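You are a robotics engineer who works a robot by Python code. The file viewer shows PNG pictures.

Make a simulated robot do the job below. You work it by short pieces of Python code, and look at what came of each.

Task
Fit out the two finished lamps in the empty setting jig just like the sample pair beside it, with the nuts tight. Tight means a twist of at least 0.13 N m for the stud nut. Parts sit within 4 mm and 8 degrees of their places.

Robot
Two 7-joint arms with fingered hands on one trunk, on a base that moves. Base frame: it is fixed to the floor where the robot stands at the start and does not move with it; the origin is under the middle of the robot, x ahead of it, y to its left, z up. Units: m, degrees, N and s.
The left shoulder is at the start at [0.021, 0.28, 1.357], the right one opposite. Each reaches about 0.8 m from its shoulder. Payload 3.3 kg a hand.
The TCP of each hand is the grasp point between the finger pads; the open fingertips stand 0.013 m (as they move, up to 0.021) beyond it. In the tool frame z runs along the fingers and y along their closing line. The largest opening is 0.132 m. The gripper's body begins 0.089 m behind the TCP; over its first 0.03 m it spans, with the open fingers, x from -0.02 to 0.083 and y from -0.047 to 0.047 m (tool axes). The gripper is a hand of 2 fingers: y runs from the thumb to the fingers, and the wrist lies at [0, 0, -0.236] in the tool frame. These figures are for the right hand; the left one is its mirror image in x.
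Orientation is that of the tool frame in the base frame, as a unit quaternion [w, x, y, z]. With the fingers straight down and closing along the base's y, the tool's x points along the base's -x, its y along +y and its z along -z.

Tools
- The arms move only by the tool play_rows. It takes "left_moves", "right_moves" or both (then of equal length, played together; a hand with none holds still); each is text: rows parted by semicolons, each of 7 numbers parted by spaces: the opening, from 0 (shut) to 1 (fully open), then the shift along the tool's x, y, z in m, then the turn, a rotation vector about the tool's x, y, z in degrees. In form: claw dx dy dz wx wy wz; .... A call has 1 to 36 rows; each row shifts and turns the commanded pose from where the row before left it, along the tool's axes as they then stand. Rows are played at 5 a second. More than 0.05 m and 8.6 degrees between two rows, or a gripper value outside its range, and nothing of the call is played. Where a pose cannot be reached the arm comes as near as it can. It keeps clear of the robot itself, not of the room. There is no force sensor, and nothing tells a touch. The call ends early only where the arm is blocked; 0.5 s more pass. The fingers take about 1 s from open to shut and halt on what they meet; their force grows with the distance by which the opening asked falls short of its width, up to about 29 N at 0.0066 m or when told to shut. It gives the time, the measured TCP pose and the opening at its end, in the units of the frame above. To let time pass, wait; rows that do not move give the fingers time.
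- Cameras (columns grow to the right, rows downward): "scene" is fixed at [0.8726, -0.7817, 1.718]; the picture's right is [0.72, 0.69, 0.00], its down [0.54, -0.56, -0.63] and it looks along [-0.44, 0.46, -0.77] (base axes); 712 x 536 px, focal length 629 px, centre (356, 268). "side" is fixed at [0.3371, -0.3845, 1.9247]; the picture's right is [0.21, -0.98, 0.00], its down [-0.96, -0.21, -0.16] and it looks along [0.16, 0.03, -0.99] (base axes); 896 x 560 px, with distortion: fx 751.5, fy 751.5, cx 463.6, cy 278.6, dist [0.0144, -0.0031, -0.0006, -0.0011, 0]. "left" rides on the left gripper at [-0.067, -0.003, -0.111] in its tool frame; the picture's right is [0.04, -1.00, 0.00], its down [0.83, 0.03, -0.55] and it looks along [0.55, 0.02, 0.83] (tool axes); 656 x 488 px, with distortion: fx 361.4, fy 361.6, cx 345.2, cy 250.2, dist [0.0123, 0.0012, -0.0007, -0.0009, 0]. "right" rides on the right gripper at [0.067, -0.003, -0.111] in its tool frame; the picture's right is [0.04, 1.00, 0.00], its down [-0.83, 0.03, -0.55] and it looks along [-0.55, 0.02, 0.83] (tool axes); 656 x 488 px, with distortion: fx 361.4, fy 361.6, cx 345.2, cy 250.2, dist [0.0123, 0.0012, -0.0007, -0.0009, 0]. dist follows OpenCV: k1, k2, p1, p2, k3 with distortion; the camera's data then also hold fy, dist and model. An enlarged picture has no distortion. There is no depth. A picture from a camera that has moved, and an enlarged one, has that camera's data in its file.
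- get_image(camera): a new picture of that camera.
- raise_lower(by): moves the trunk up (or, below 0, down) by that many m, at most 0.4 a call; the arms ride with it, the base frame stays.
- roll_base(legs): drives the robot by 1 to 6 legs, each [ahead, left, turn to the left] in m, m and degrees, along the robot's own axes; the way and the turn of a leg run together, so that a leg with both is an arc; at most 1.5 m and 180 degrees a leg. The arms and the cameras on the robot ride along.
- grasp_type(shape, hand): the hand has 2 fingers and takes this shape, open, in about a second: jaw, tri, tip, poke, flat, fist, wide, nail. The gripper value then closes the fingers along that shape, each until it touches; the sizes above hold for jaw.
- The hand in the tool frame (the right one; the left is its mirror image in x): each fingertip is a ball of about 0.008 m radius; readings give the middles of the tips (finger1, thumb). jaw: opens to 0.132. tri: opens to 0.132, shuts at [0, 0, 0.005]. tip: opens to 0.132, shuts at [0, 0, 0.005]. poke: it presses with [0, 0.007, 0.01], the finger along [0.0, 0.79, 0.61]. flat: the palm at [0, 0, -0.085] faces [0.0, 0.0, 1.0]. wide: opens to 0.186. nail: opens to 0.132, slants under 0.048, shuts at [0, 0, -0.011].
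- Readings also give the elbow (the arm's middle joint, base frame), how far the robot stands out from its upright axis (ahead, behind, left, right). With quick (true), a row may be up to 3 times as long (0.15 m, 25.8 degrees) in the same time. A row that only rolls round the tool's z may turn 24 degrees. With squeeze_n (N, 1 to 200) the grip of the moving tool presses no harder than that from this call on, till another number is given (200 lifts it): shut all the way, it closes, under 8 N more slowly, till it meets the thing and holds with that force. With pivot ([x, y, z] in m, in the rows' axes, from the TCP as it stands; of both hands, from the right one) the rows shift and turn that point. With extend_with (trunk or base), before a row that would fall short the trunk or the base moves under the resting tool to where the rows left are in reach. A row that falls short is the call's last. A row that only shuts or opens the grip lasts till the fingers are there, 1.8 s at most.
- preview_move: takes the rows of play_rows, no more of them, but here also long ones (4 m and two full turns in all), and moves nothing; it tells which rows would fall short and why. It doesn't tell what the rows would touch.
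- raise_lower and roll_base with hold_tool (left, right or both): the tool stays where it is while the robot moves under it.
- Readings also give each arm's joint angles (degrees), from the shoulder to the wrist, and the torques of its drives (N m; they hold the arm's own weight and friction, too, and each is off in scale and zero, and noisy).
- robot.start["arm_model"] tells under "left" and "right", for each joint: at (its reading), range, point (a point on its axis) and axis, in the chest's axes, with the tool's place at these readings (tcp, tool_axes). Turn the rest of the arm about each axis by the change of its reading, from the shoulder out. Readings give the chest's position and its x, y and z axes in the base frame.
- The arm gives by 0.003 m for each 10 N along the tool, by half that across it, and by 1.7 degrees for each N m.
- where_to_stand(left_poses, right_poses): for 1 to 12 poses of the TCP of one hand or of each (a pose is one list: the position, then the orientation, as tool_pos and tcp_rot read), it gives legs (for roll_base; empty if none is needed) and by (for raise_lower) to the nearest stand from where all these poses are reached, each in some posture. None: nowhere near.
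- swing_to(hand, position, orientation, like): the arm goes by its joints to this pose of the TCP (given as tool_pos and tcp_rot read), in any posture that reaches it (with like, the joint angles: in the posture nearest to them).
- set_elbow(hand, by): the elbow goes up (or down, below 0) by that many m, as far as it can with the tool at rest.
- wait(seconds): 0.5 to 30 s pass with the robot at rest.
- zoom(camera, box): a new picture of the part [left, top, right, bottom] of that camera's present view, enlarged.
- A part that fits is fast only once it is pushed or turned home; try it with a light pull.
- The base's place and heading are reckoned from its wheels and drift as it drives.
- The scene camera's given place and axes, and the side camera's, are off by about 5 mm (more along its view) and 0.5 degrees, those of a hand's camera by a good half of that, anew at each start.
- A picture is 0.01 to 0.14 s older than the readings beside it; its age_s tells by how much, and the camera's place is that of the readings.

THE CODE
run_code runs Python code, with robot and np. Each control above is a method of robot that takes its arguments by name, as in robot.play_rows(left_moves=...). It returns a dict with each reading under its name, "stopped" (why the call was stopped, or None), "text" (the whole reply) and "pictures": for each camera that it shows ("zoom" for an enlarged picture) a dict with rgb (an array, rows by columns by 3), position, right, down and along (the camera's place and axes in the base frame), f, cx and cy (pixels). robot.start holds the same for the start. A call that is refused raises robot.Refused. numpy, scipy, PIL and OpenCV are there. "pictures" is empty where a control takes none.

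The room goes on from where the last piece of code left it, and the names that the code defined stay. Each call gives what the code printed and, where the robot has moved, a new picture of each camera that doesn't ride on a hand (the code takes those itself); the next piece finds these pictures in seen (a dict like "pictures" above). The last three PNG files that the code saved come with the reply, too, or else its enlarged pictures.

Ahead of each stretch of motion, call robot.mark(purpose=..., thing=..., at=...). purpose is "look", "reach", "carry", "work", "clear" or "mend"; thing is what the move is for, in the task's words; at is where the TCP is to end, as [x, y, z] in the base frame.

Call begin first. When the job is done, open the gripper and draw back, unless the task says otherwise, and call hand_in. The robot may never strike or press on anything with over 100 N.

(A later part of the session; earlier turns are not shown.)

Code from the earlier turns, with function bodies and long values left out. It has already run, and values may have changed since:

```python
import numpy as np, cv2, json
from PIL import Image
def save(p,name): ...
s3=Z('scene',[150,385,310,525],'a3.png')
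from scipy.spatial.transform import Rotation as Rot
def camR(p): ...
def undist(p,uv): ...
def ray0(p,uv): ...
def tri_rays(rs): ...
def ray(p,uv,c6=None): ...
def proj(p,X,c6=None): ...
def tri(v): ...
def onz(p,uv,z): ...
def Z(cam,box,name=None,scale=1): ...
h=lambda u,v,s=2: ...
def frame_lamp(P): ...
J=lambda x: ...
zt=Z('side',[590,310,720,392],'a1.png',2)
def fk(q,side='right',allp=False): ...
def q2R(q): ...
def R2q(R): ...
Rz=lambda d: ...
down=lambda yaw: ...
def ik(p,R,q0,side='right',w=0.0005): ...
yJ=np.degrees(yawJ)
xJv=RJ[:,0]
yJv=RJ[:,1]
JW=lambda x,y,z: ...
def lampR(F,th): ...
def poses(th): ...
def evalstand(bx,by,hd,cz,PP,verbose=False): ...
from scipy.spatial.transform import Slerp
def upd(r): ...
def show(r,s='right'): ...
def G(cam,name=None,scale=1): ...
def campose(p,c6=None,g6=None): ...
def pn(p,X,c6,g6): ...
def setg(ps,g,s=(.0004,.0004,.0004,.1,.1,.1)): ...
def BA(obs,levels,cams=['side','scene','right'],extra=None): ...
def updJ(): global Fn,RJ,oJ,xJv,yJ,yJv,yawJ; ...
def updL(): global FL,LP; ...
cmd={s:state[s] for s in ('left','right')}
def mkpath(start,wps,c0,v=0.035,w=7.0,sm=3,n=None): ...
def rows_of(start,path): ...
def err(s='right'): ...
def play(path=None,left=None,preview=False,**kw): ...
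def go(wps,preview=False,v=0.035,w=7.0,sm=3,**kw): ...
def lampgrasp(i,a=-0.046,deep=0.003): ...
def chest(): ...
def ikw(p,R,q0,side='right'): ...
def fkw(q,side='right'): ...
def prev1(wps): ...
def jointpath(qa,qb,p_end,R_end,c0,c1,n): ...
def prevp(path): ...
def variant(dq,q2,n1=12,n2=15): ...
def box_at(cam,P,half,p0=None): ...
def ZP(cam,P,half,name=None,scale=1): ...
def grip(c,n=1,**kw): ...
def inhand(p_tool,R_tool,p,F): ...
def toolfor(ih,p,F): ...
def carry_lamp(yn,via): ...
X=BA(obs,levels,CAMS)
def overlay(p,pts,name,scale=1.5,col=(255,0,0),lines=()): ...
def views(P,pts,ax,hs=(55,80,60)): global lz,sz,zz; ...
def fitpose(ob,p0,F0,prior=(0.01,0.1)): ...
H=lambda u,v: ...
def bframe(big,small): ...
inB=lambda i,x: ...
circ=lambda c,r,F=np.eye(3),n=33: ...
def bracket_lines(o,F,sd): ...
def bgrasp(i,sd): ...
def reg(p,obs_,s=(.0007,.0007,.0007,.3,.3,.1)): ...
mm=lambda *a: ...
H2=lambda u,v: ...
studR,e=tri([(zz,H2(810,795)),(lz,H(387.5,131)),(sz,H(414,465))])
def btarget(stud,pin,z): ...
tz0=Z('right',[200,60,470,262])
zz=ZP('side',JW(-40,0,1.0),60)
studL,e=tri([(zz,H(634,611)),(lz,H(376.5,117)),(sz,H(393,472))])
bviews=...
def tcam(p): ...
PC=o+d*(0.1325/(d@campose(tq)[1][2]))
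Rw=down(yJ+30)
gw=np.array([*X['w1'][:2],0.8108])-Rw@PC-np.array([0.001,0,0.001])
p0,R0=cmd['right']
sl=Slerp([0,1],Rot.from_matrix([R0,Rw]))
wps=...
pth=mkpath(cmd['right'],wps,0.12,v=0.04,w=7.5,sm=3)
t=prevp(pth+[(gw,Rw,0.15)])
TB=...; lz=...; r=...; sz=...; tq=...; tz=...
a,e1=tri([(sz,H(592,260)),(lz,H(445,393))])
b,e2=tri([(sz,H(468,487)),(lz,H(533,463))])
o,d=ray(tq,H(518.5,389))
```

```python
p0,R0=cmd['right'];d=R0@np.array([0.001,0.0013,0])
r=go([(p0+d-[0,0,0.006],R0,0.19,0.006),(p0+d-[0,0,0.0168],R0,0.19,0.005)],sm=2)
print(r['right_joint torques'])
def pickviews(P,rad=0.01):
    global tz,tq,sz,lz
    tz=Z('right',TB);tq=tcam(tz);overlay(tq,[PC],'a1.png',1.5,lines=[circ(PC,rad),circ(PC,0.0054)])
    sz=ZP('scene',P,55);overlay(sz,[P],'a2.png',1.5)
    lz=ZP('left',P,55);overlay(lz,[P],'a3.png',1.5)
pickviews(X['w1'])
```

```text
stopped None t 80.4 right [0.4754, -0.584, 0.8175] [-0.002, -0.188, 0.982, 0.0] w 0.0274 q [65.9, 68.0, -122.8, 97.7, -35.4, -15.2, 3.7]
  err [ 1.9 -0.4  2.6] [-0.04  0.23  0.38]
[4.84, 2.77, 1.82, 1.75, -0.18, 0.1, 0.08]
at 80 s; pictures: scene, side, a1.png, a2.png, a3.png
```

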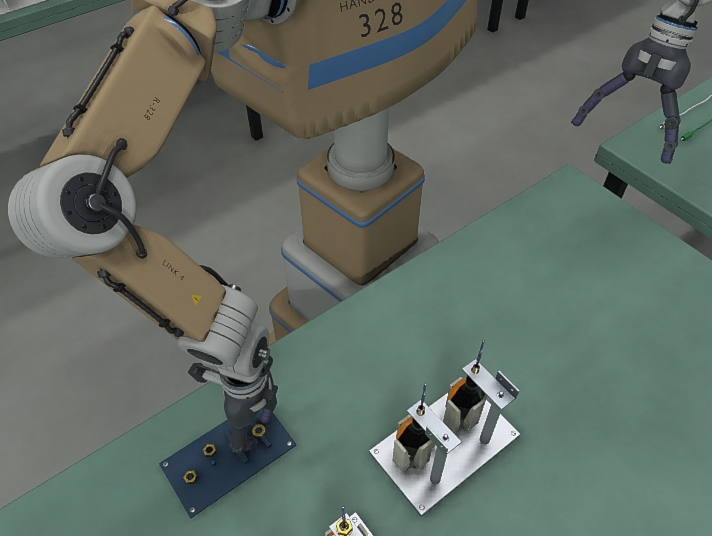

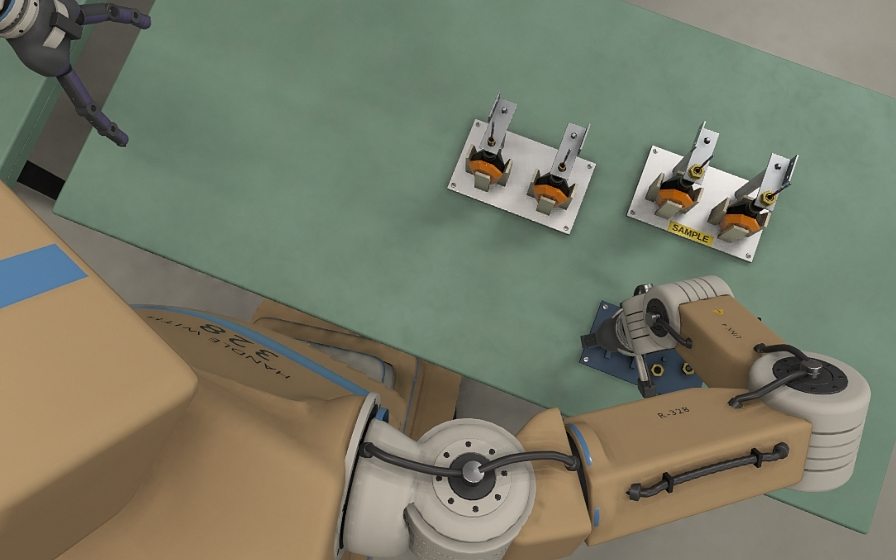

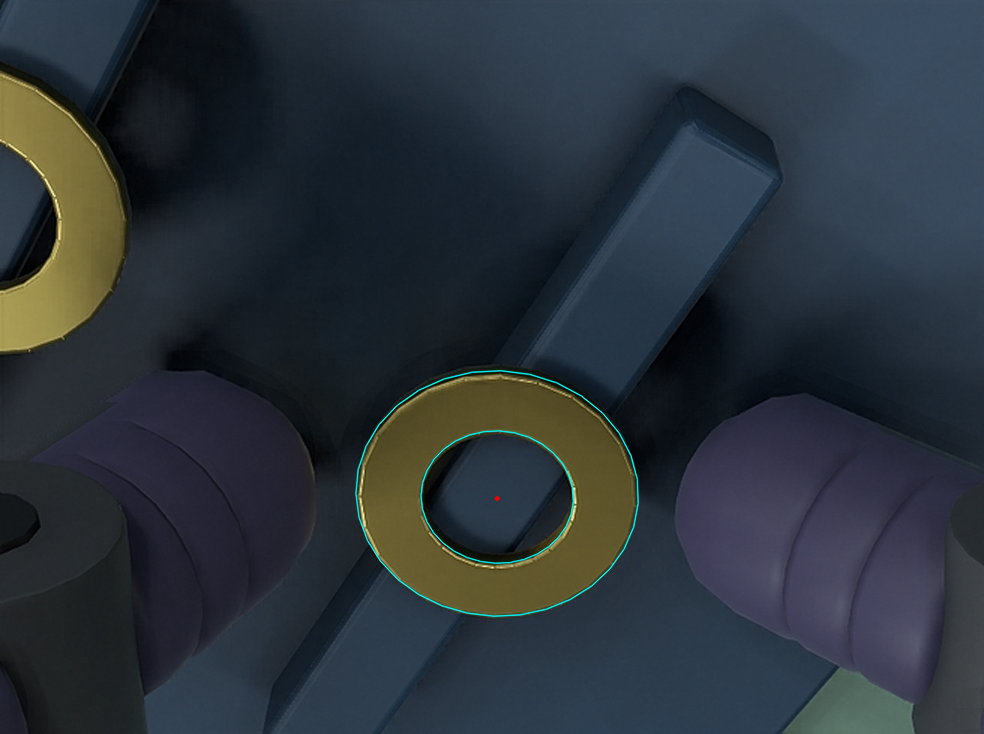

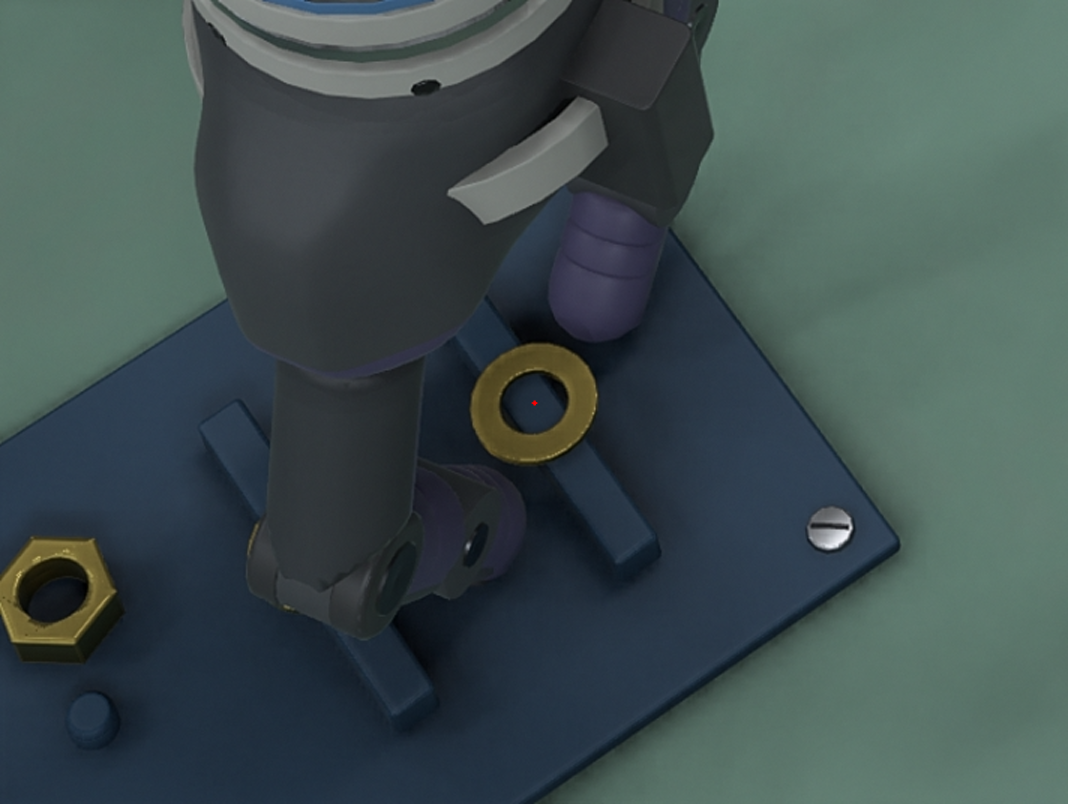

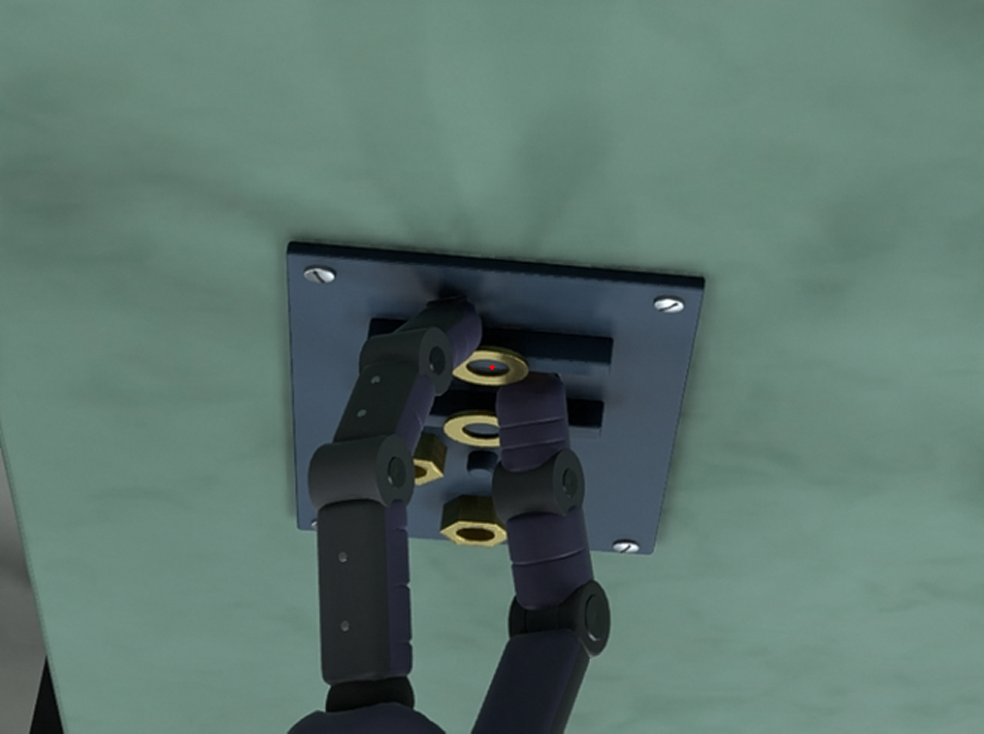

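```python
gw1=cmd['right'][0].copy()
r=grip(0.0,squeeze_n=6)
t0=Z('right',TB)
robot.mark(purpose='carry',thing='washer onto the right lamp',at=[float(x) for x in studR])
p0,R0=cmd['right']
r=go([(p0+[0,0,0.03],R0,0,0.008)],sm=2)
t1=Z('right',TB)
L_=[circ(PC,0.01),circ(PC,0.0054)]
Image.fromarray(np.hstack([overlay(tcam(t),[PC],None,1,lines=L_) for t in (t0,t1)])).save('a1.png')
lz=ZP('left',X['w1']+[0,0,0.02],55,'a2.png',1.5)
```

```text
stopped None t 81.1 right [0.4753, -0.5838, 0.8177] [-0.002, -0.188, 0.982, -0.001] w 0.0179 q [65.9, 68.0, -122.8, 97.8, -35.5, -15.4, 3.8]
  err [ 1.8 -0.2  2.8] [-0.15  0.2   0.38]
stopped None t 82.8 right [0.4756, -0.5827, 0.8474] [-0.003, -0.188, 0.982, 0.0] w 0.0178 q [70.2, 72.3, -121.2, 103.5, -41.4, -16.3, 4.5]
  err [2.1 0.9 2.5] [-0.06  0.34  0.38]
at 83 s; pictures: scene, side, a1.png, a2.png
```

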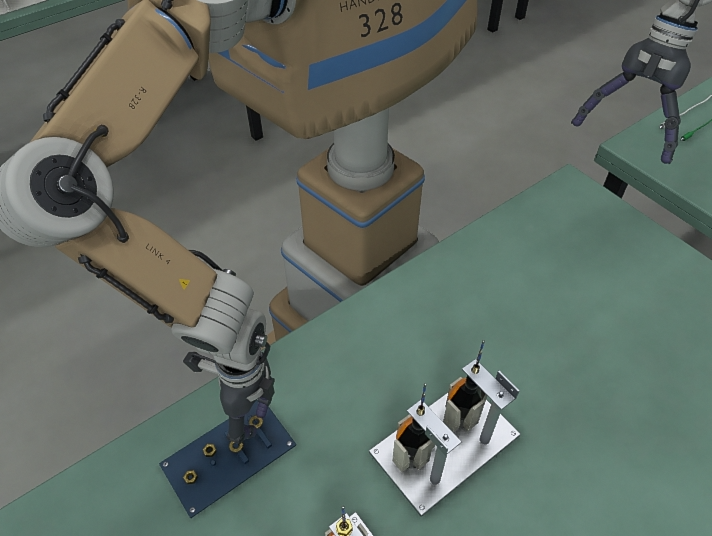

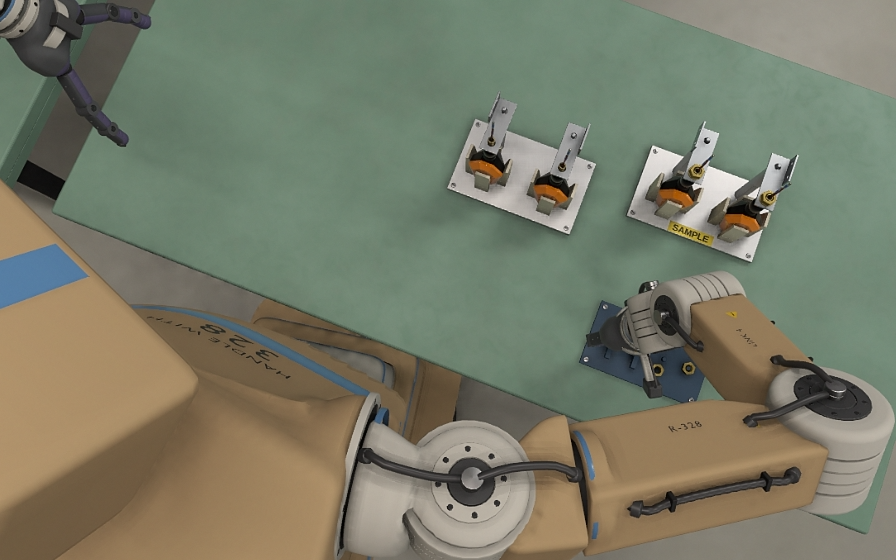

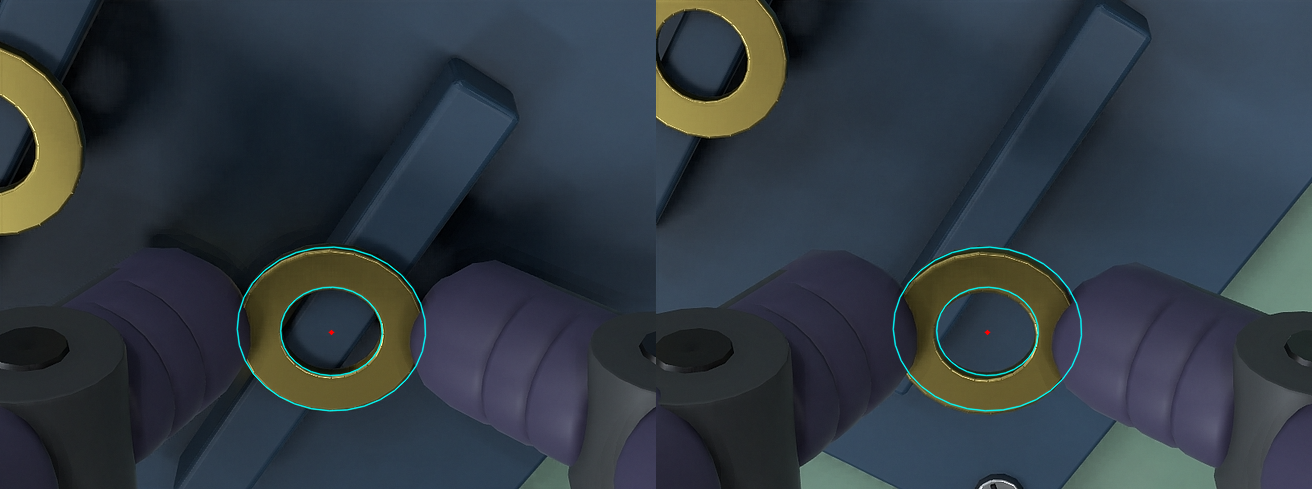

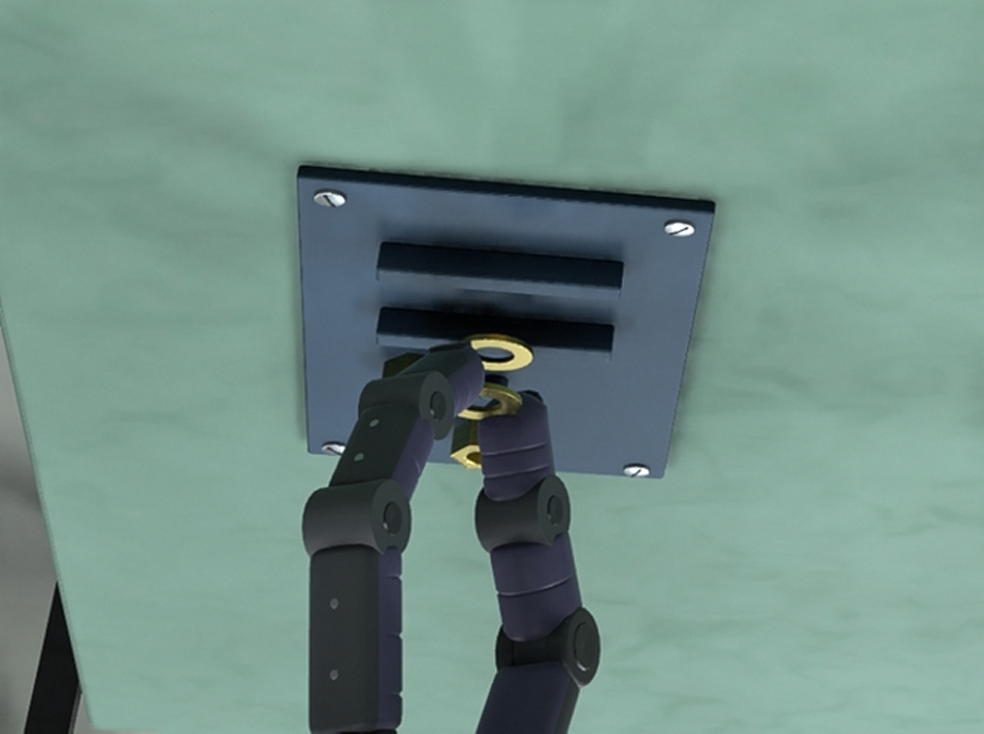

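```python
BIAS=np.array([0.0015,0,0.002])
def carry_small(stud,R,zh,via):
    ph=np.array([stud[0],stud[1],zh])-R@PC-BIAS
    p0,R0=cmd['right'];sl=Slerp([0,1],Rot.from_matrix([R0,R]))
    wps=[(np.array(p),sl(t).as_matrix(),0) for p,t in via]+[(ph-xJv*0.06+[0,0,0.008],R,0),(ph,R,0,0.02)]
    return mkpath(cmd['right'],wps,0,v=0.035,w=7,sm=3),ph
def sviews(P,lines,hs=(45,50,50)):
    global sz,lz,zz,tz,tq
    sz=ZP('scene',P,hs[0]);a=overlay(sz,[],None,1.5,lines=lines)
    lz=ZP('left',P,hs[1]);b=overlay(lz,[X['pinL'],X['pinR']],None,1.5,lines=lines)
    zz=ZP('side',P,hs[2]);c=overlay(zz,[],None,1,lines=lines)
    tz=Z('right',TB);tq=tcam(tz);d=overlay(tq,[PC],None,1.0,lines=[circ(PC,0.0054)])
    Image.fromarray(a).save('a1.png');Image.fromarray(b).save('a2.png')
    Image.fromarray(np.hstack([c,np.vstack([d,np.zeros((563-489,656,3),np.uint8)])])).save('a3.png')
pth,ph=carry_small(studR,Rw,1.036,[((0.53,-0.53,0.96),0.5)])
t=prevp(pth+[(ph-[0,0,0.082],Rw,0)]);print(len(pth),t)
if t.startswith('every'):
    r=play(pth)
    C=np.array([*studR[:2],1.036]);sviews(C-[0,0,0.03],[circ(C,0.0054),circ(C,0.01),[C,studR]],(55,62,55))
```

```text
14 every row is in reach
stopped None t 86.5 right [0.6709, -0.4466, 1.0389] [-0.003, -0.188, 0.982, 0.0] w 0.0176 q [105.3, 38.2, -119.4, 91.1, -69.9, 11.5, 30.8]
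  err [2.4 1.2 1. ] [-0.06  0.34  0.38]
at 87 s; pictures: scene, side, a1.png, a2.png, a3.png
```

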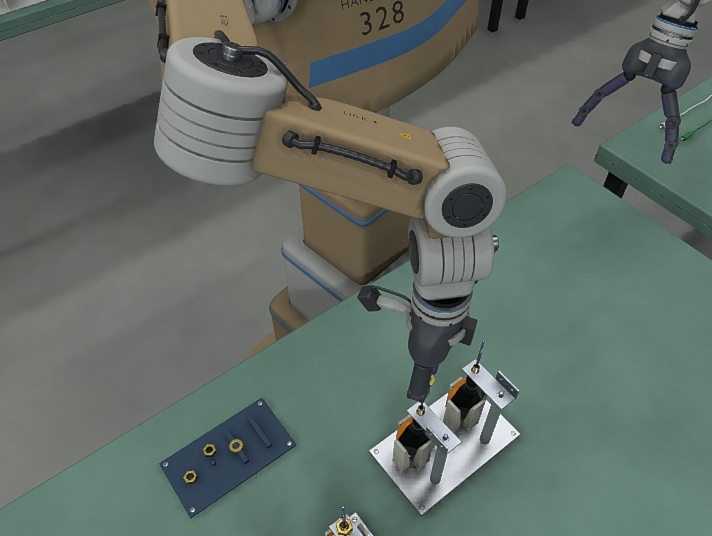

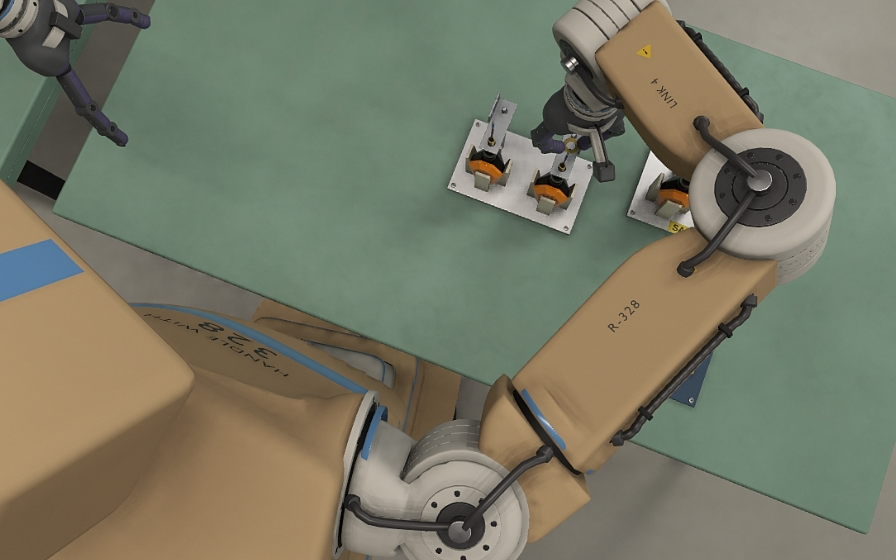

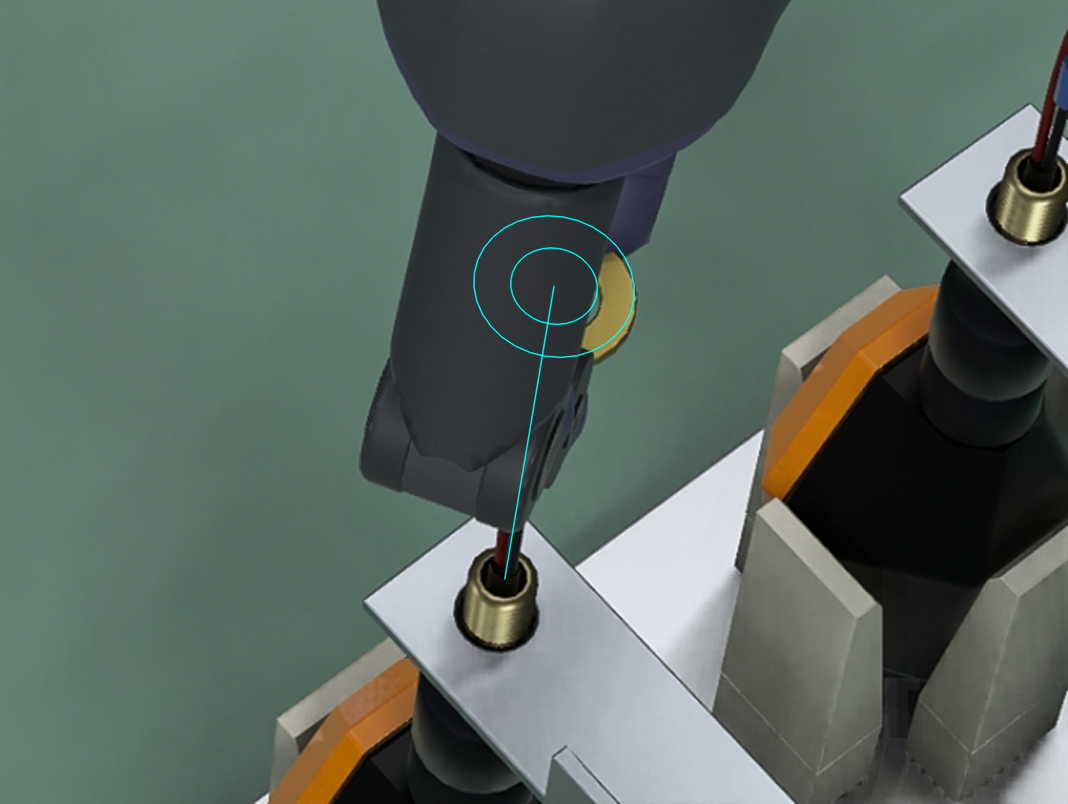

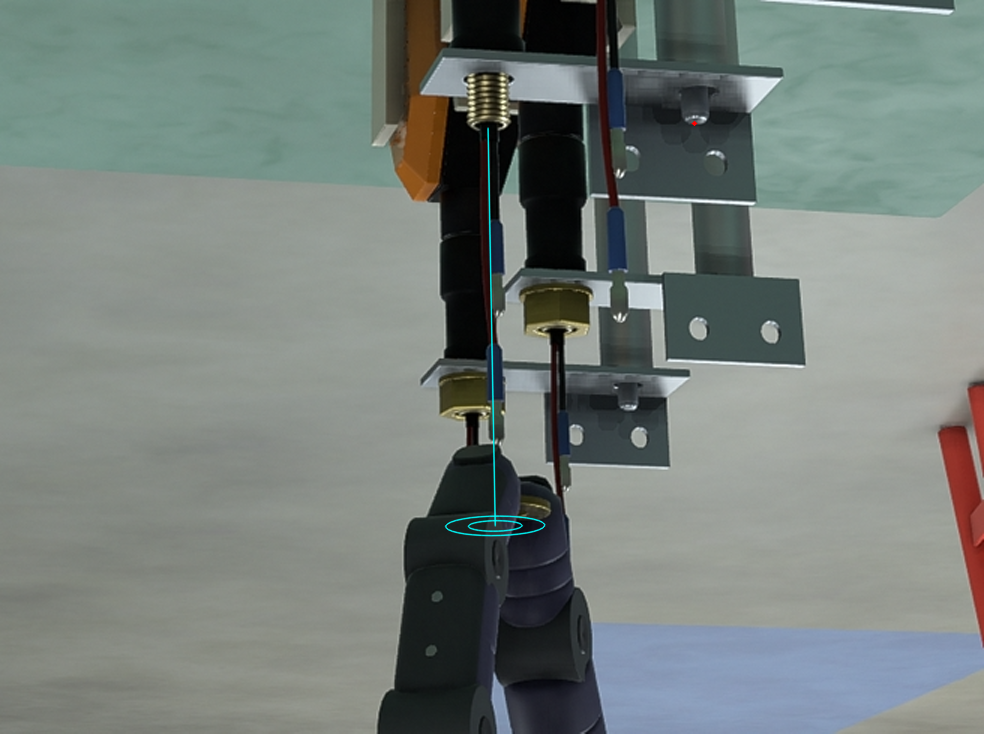

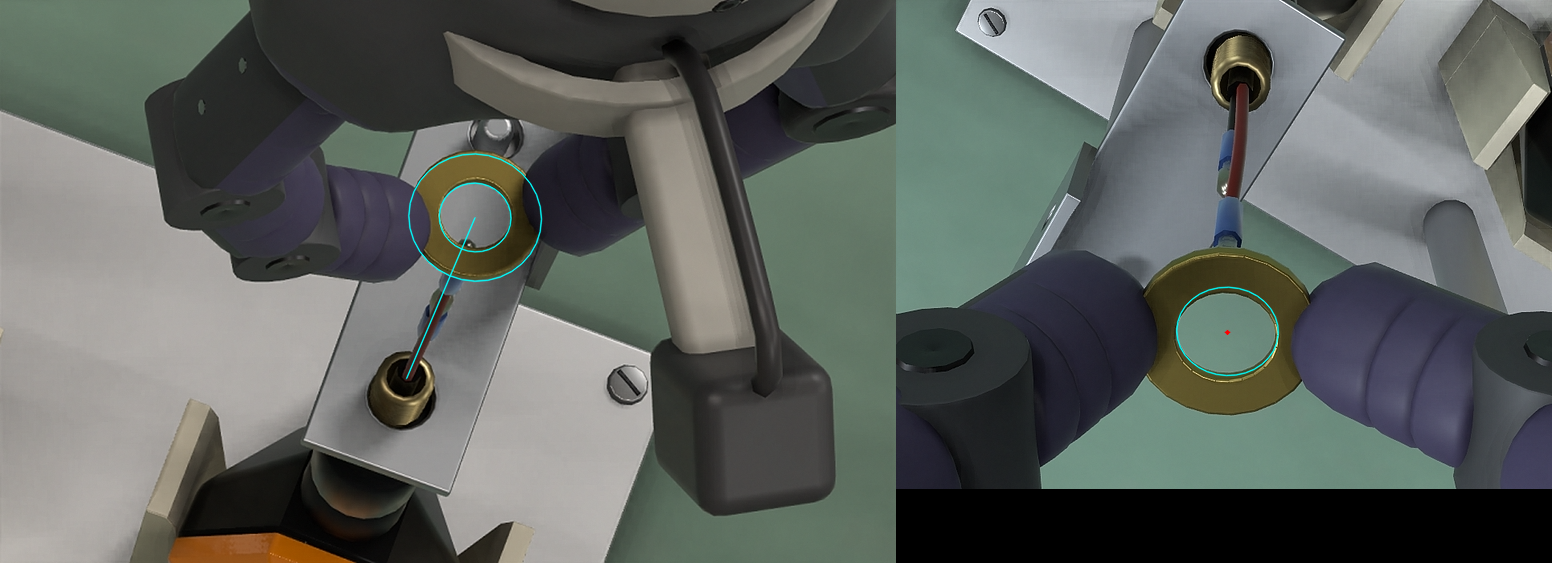

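```python
p0,R0=cmd['right'];d=-xJv*0.0011
r=go([(p0+d-[0,0,0.008],R0,0,0.006),(p0+d-[0,0,0.062],R0,0,0.012),(p0+d-[0,0,0.072],R0,0,0.006)],sm=2)
C=np.array([*studR[:2],0.961]);sviews(C,[circ(C,0.0054),circ(C,0.01),circ(studR,0.005)],(55,55,55))
```

```text
stopped None t 89.0 right [0.6697, -0.4468, 0.9672] [-0.003, -0.188, 0.982, 0.0] w 0.0176 q [94.9, 36.5, -120.8, 85.6, -62.4, 5.9, 28.4]
  err [2.3 0.9 1.3] [-0.06  0.34  0.38]
at 89 s; pictures: scene, side, a1.png, a2.png, a3.png
```

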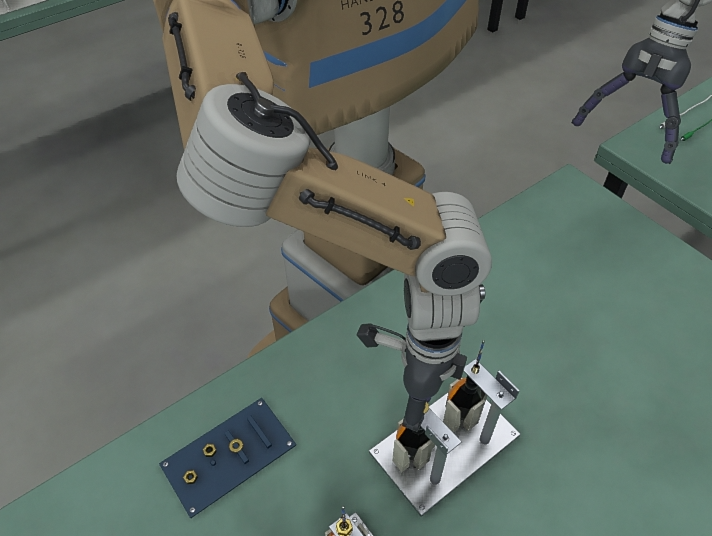

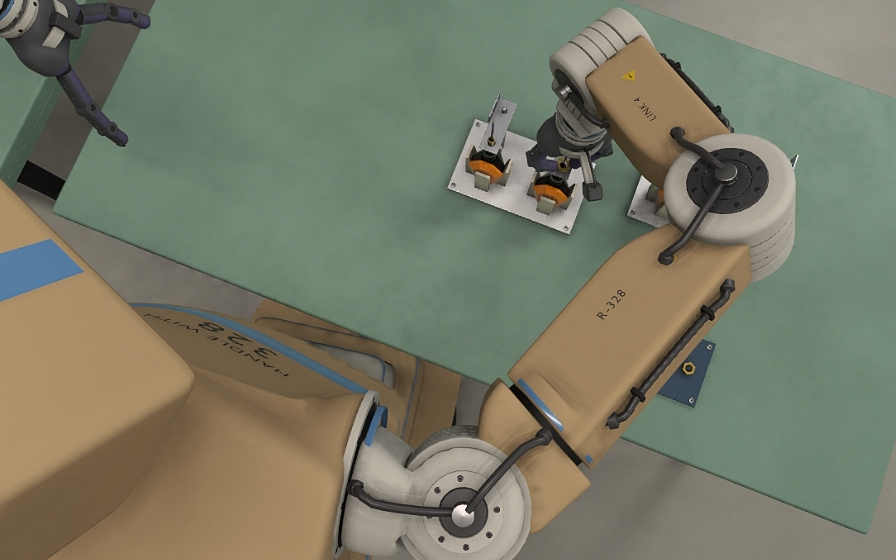

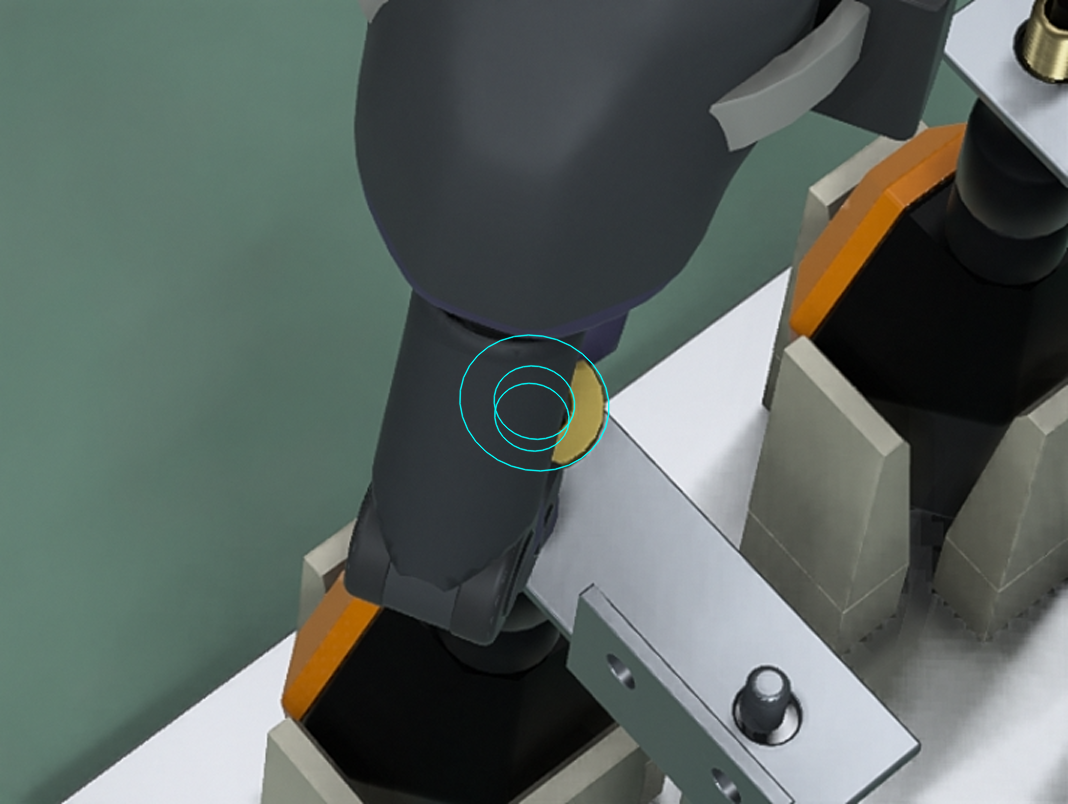

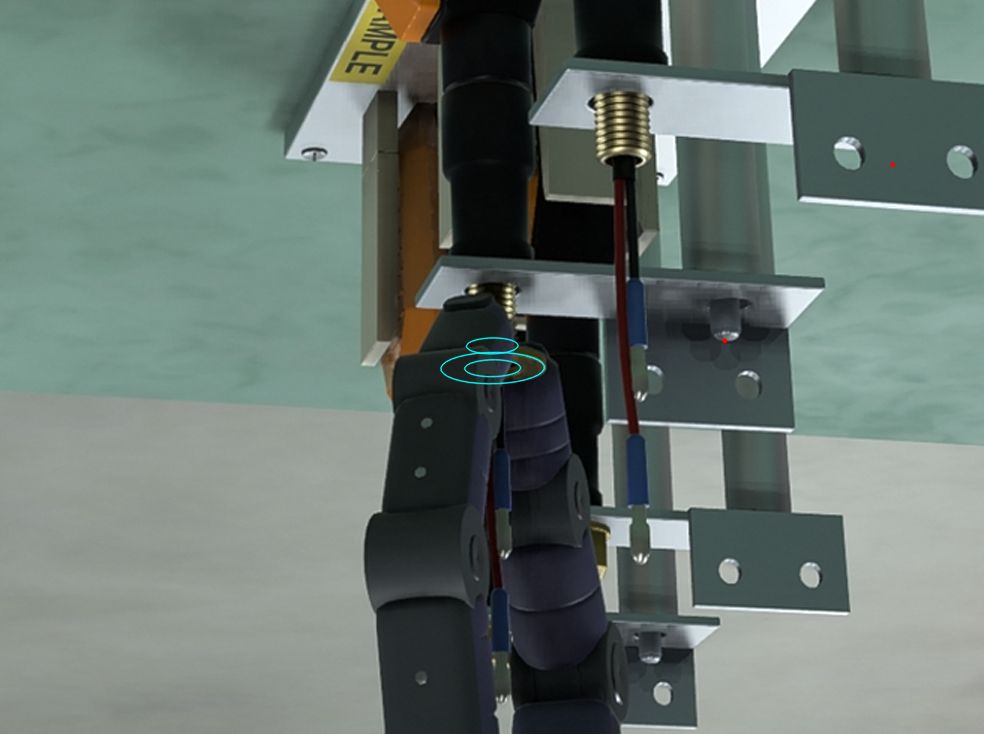

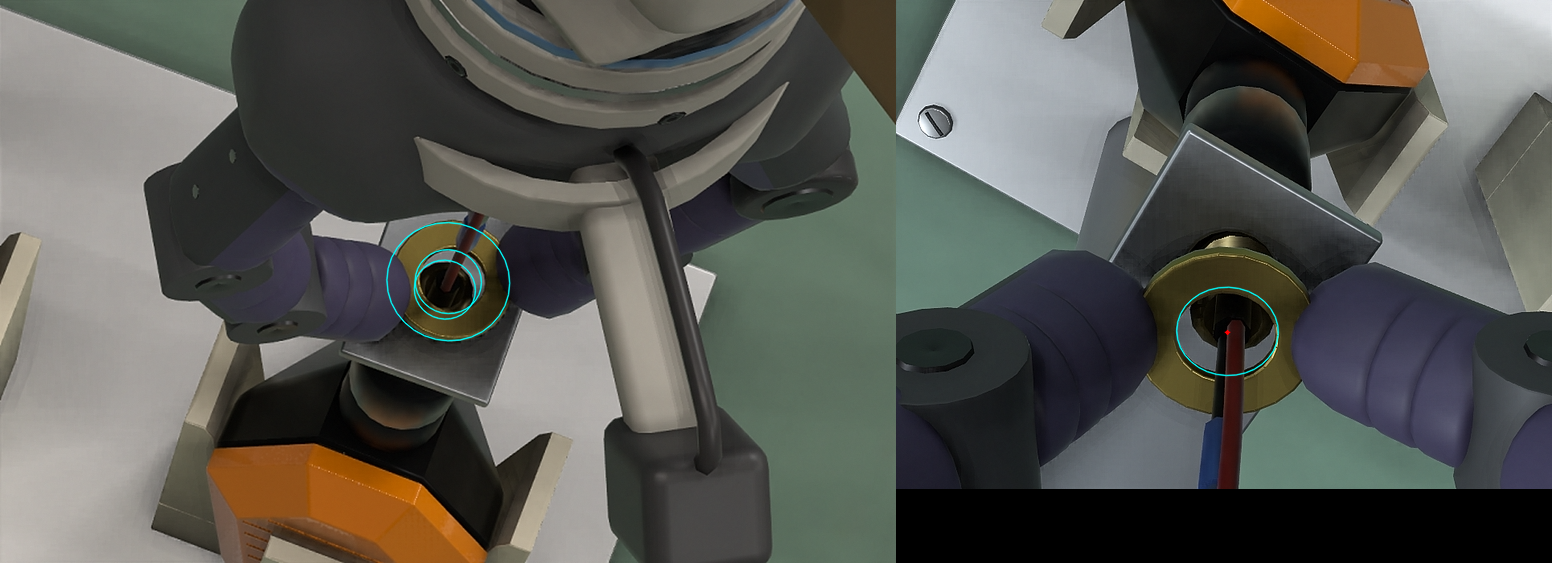

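```python
p0,R0=cmd['right'];d=-xJv*0.0006+yJv*0.00025
r=go([(p0+d-[0,0,0.001],R0,0,0.001),(p0+d-[0,0,0.0062],R0,0,0.002)],sm=1)
print(r['right_joint torques'])
C=np.array([*studR[:2],0.9548]);sviews(C,[circ(C,0.0054),circ(C,0.01)],(55,55,55))
```

```text
stopped None t 90.1 right [0.6688, -0.4482, 0.9623] [-0.002, -0.188, 0.982, -0.001] w 0.0176 q [94.2, 36.3, -120.8, 85.2, -61.8, 5.5, 28.3]
  err [ 2.  -0.9  2.6] [-0.15  0.2   0.38]
[11.97, -1.46, 3.76, -0.3, 0.0, -0.16, -0.01]
at 90 s; pictures: scene, side, a1.png, a2.png, a3.png
```

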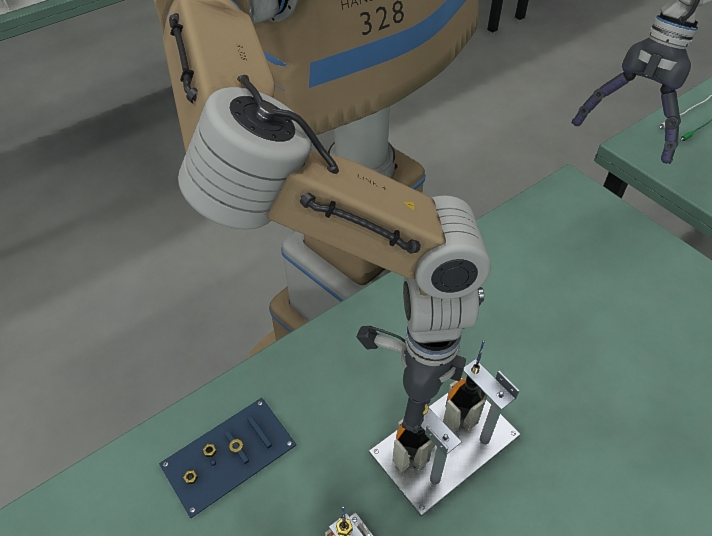

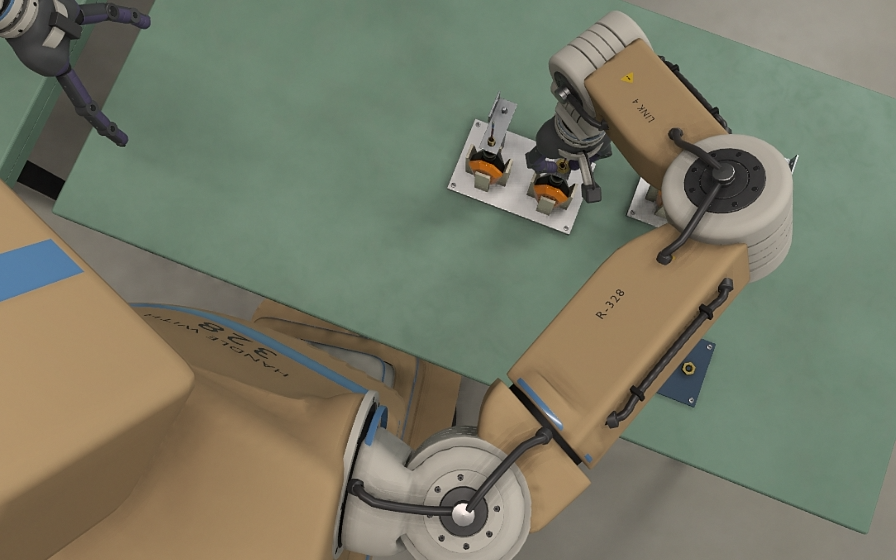

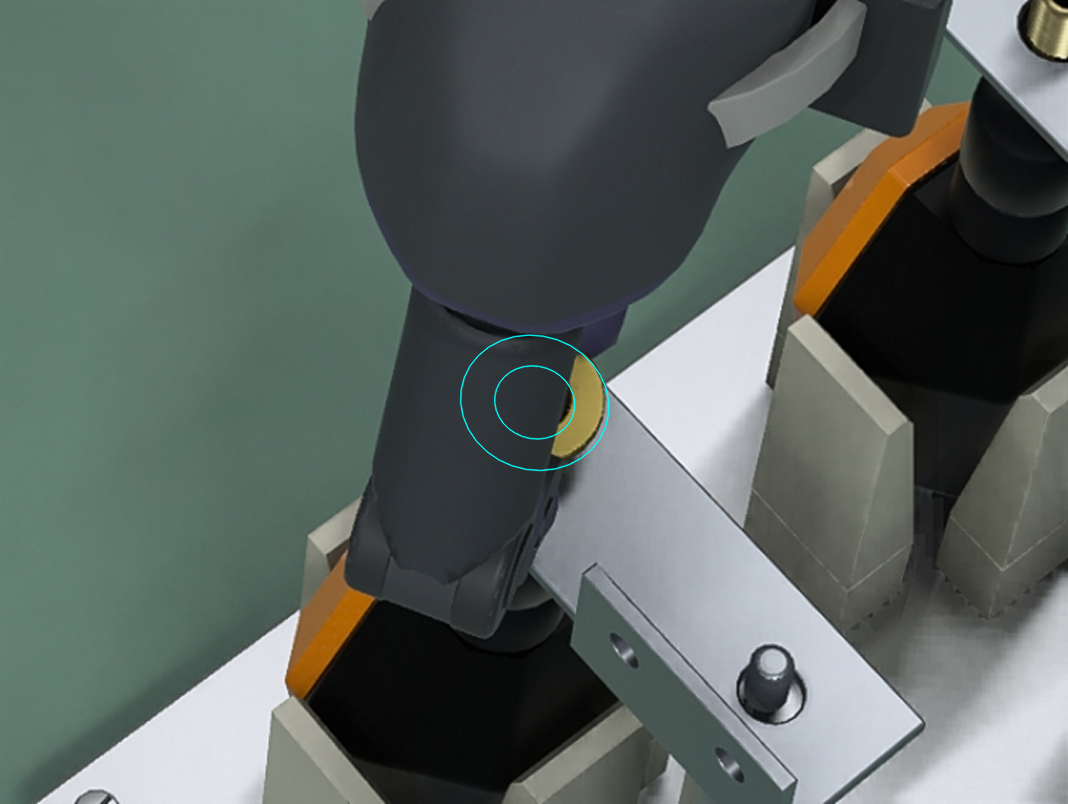

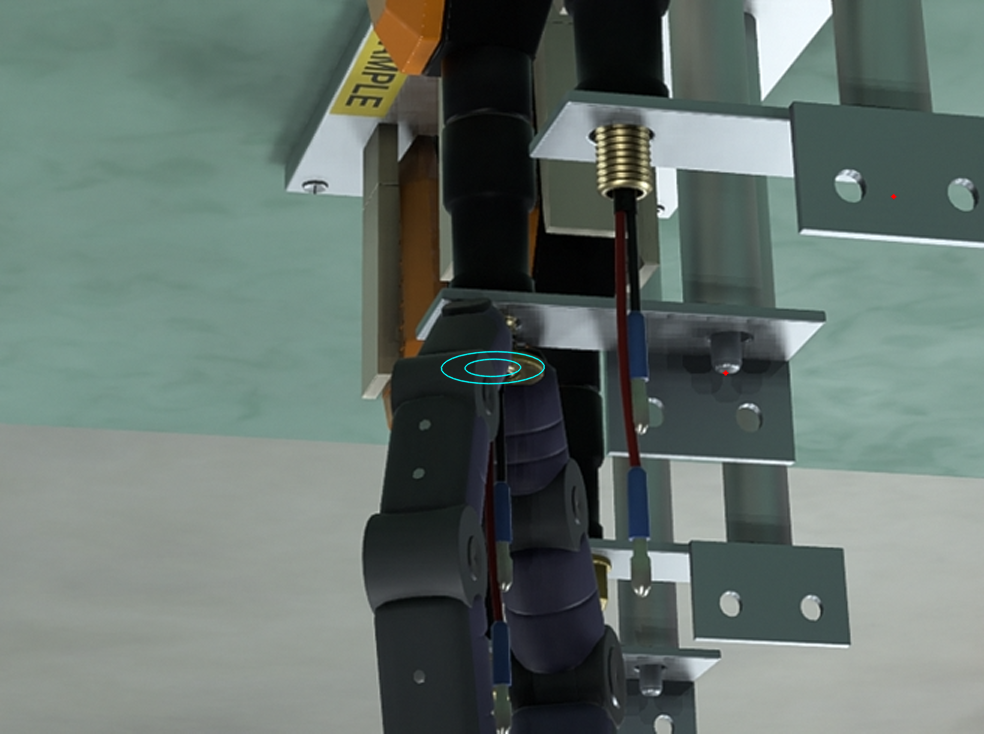

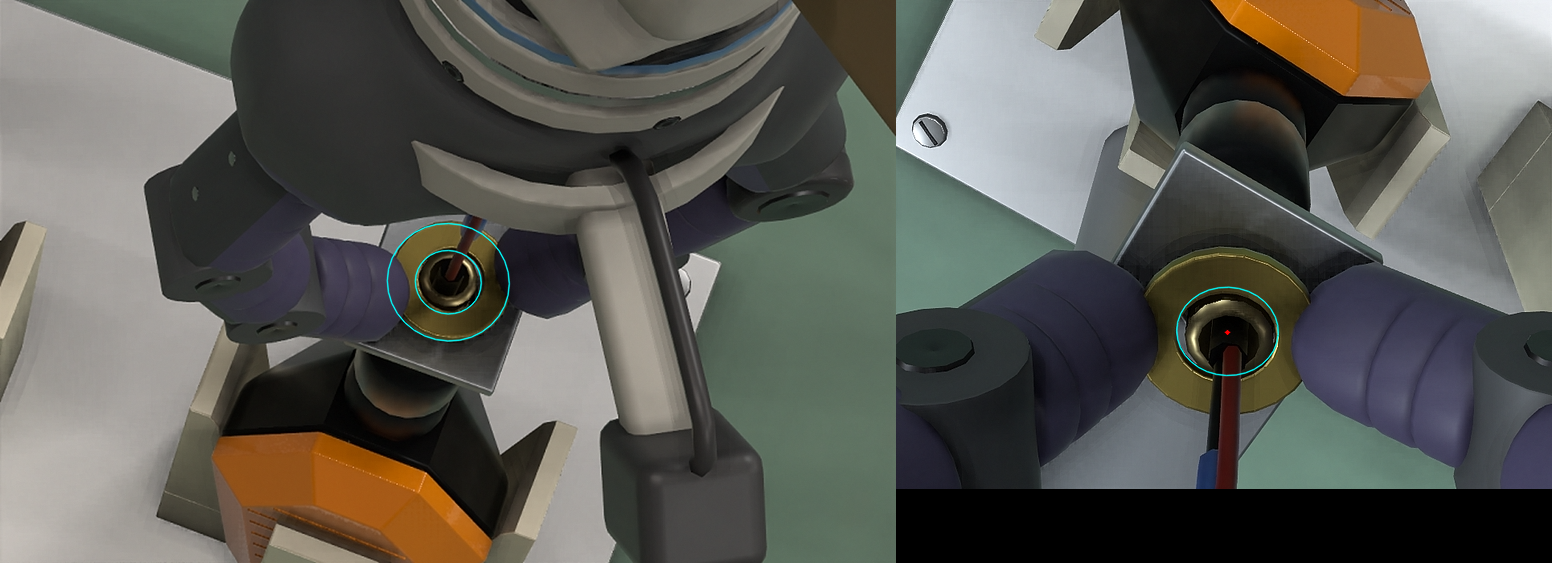

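```python
p0,R0=cmd['right'];p1=p0-[0,0,0.0012]
robot.mark(purpose='clear',thing='washer on the right lamp',at=[float(x) for x in p1+[0,0,0.09]])
r=play([(p1,R0,0.0),(p1,R0,0.21)])
C=np.array([*studR[:2],0.949]);sviews(C,[circ(C,0.0054),circ(C,0.01)],(55,55,55))
```

```text
stopped None t 91.6 right [0.6692, -0.4461, 0.9611] [-0.003, -0.188, 0.982, 0.0] w 0.0279 q [93.9, 36.2, -120.9, 84.8, -61.7, 5.5, 28.1]
  err [2.4 1.2 2.6] [-0.06  0.34  0.38]
at 92 s; pictures: scene, side, a1.png, a2.png, a3.png
```

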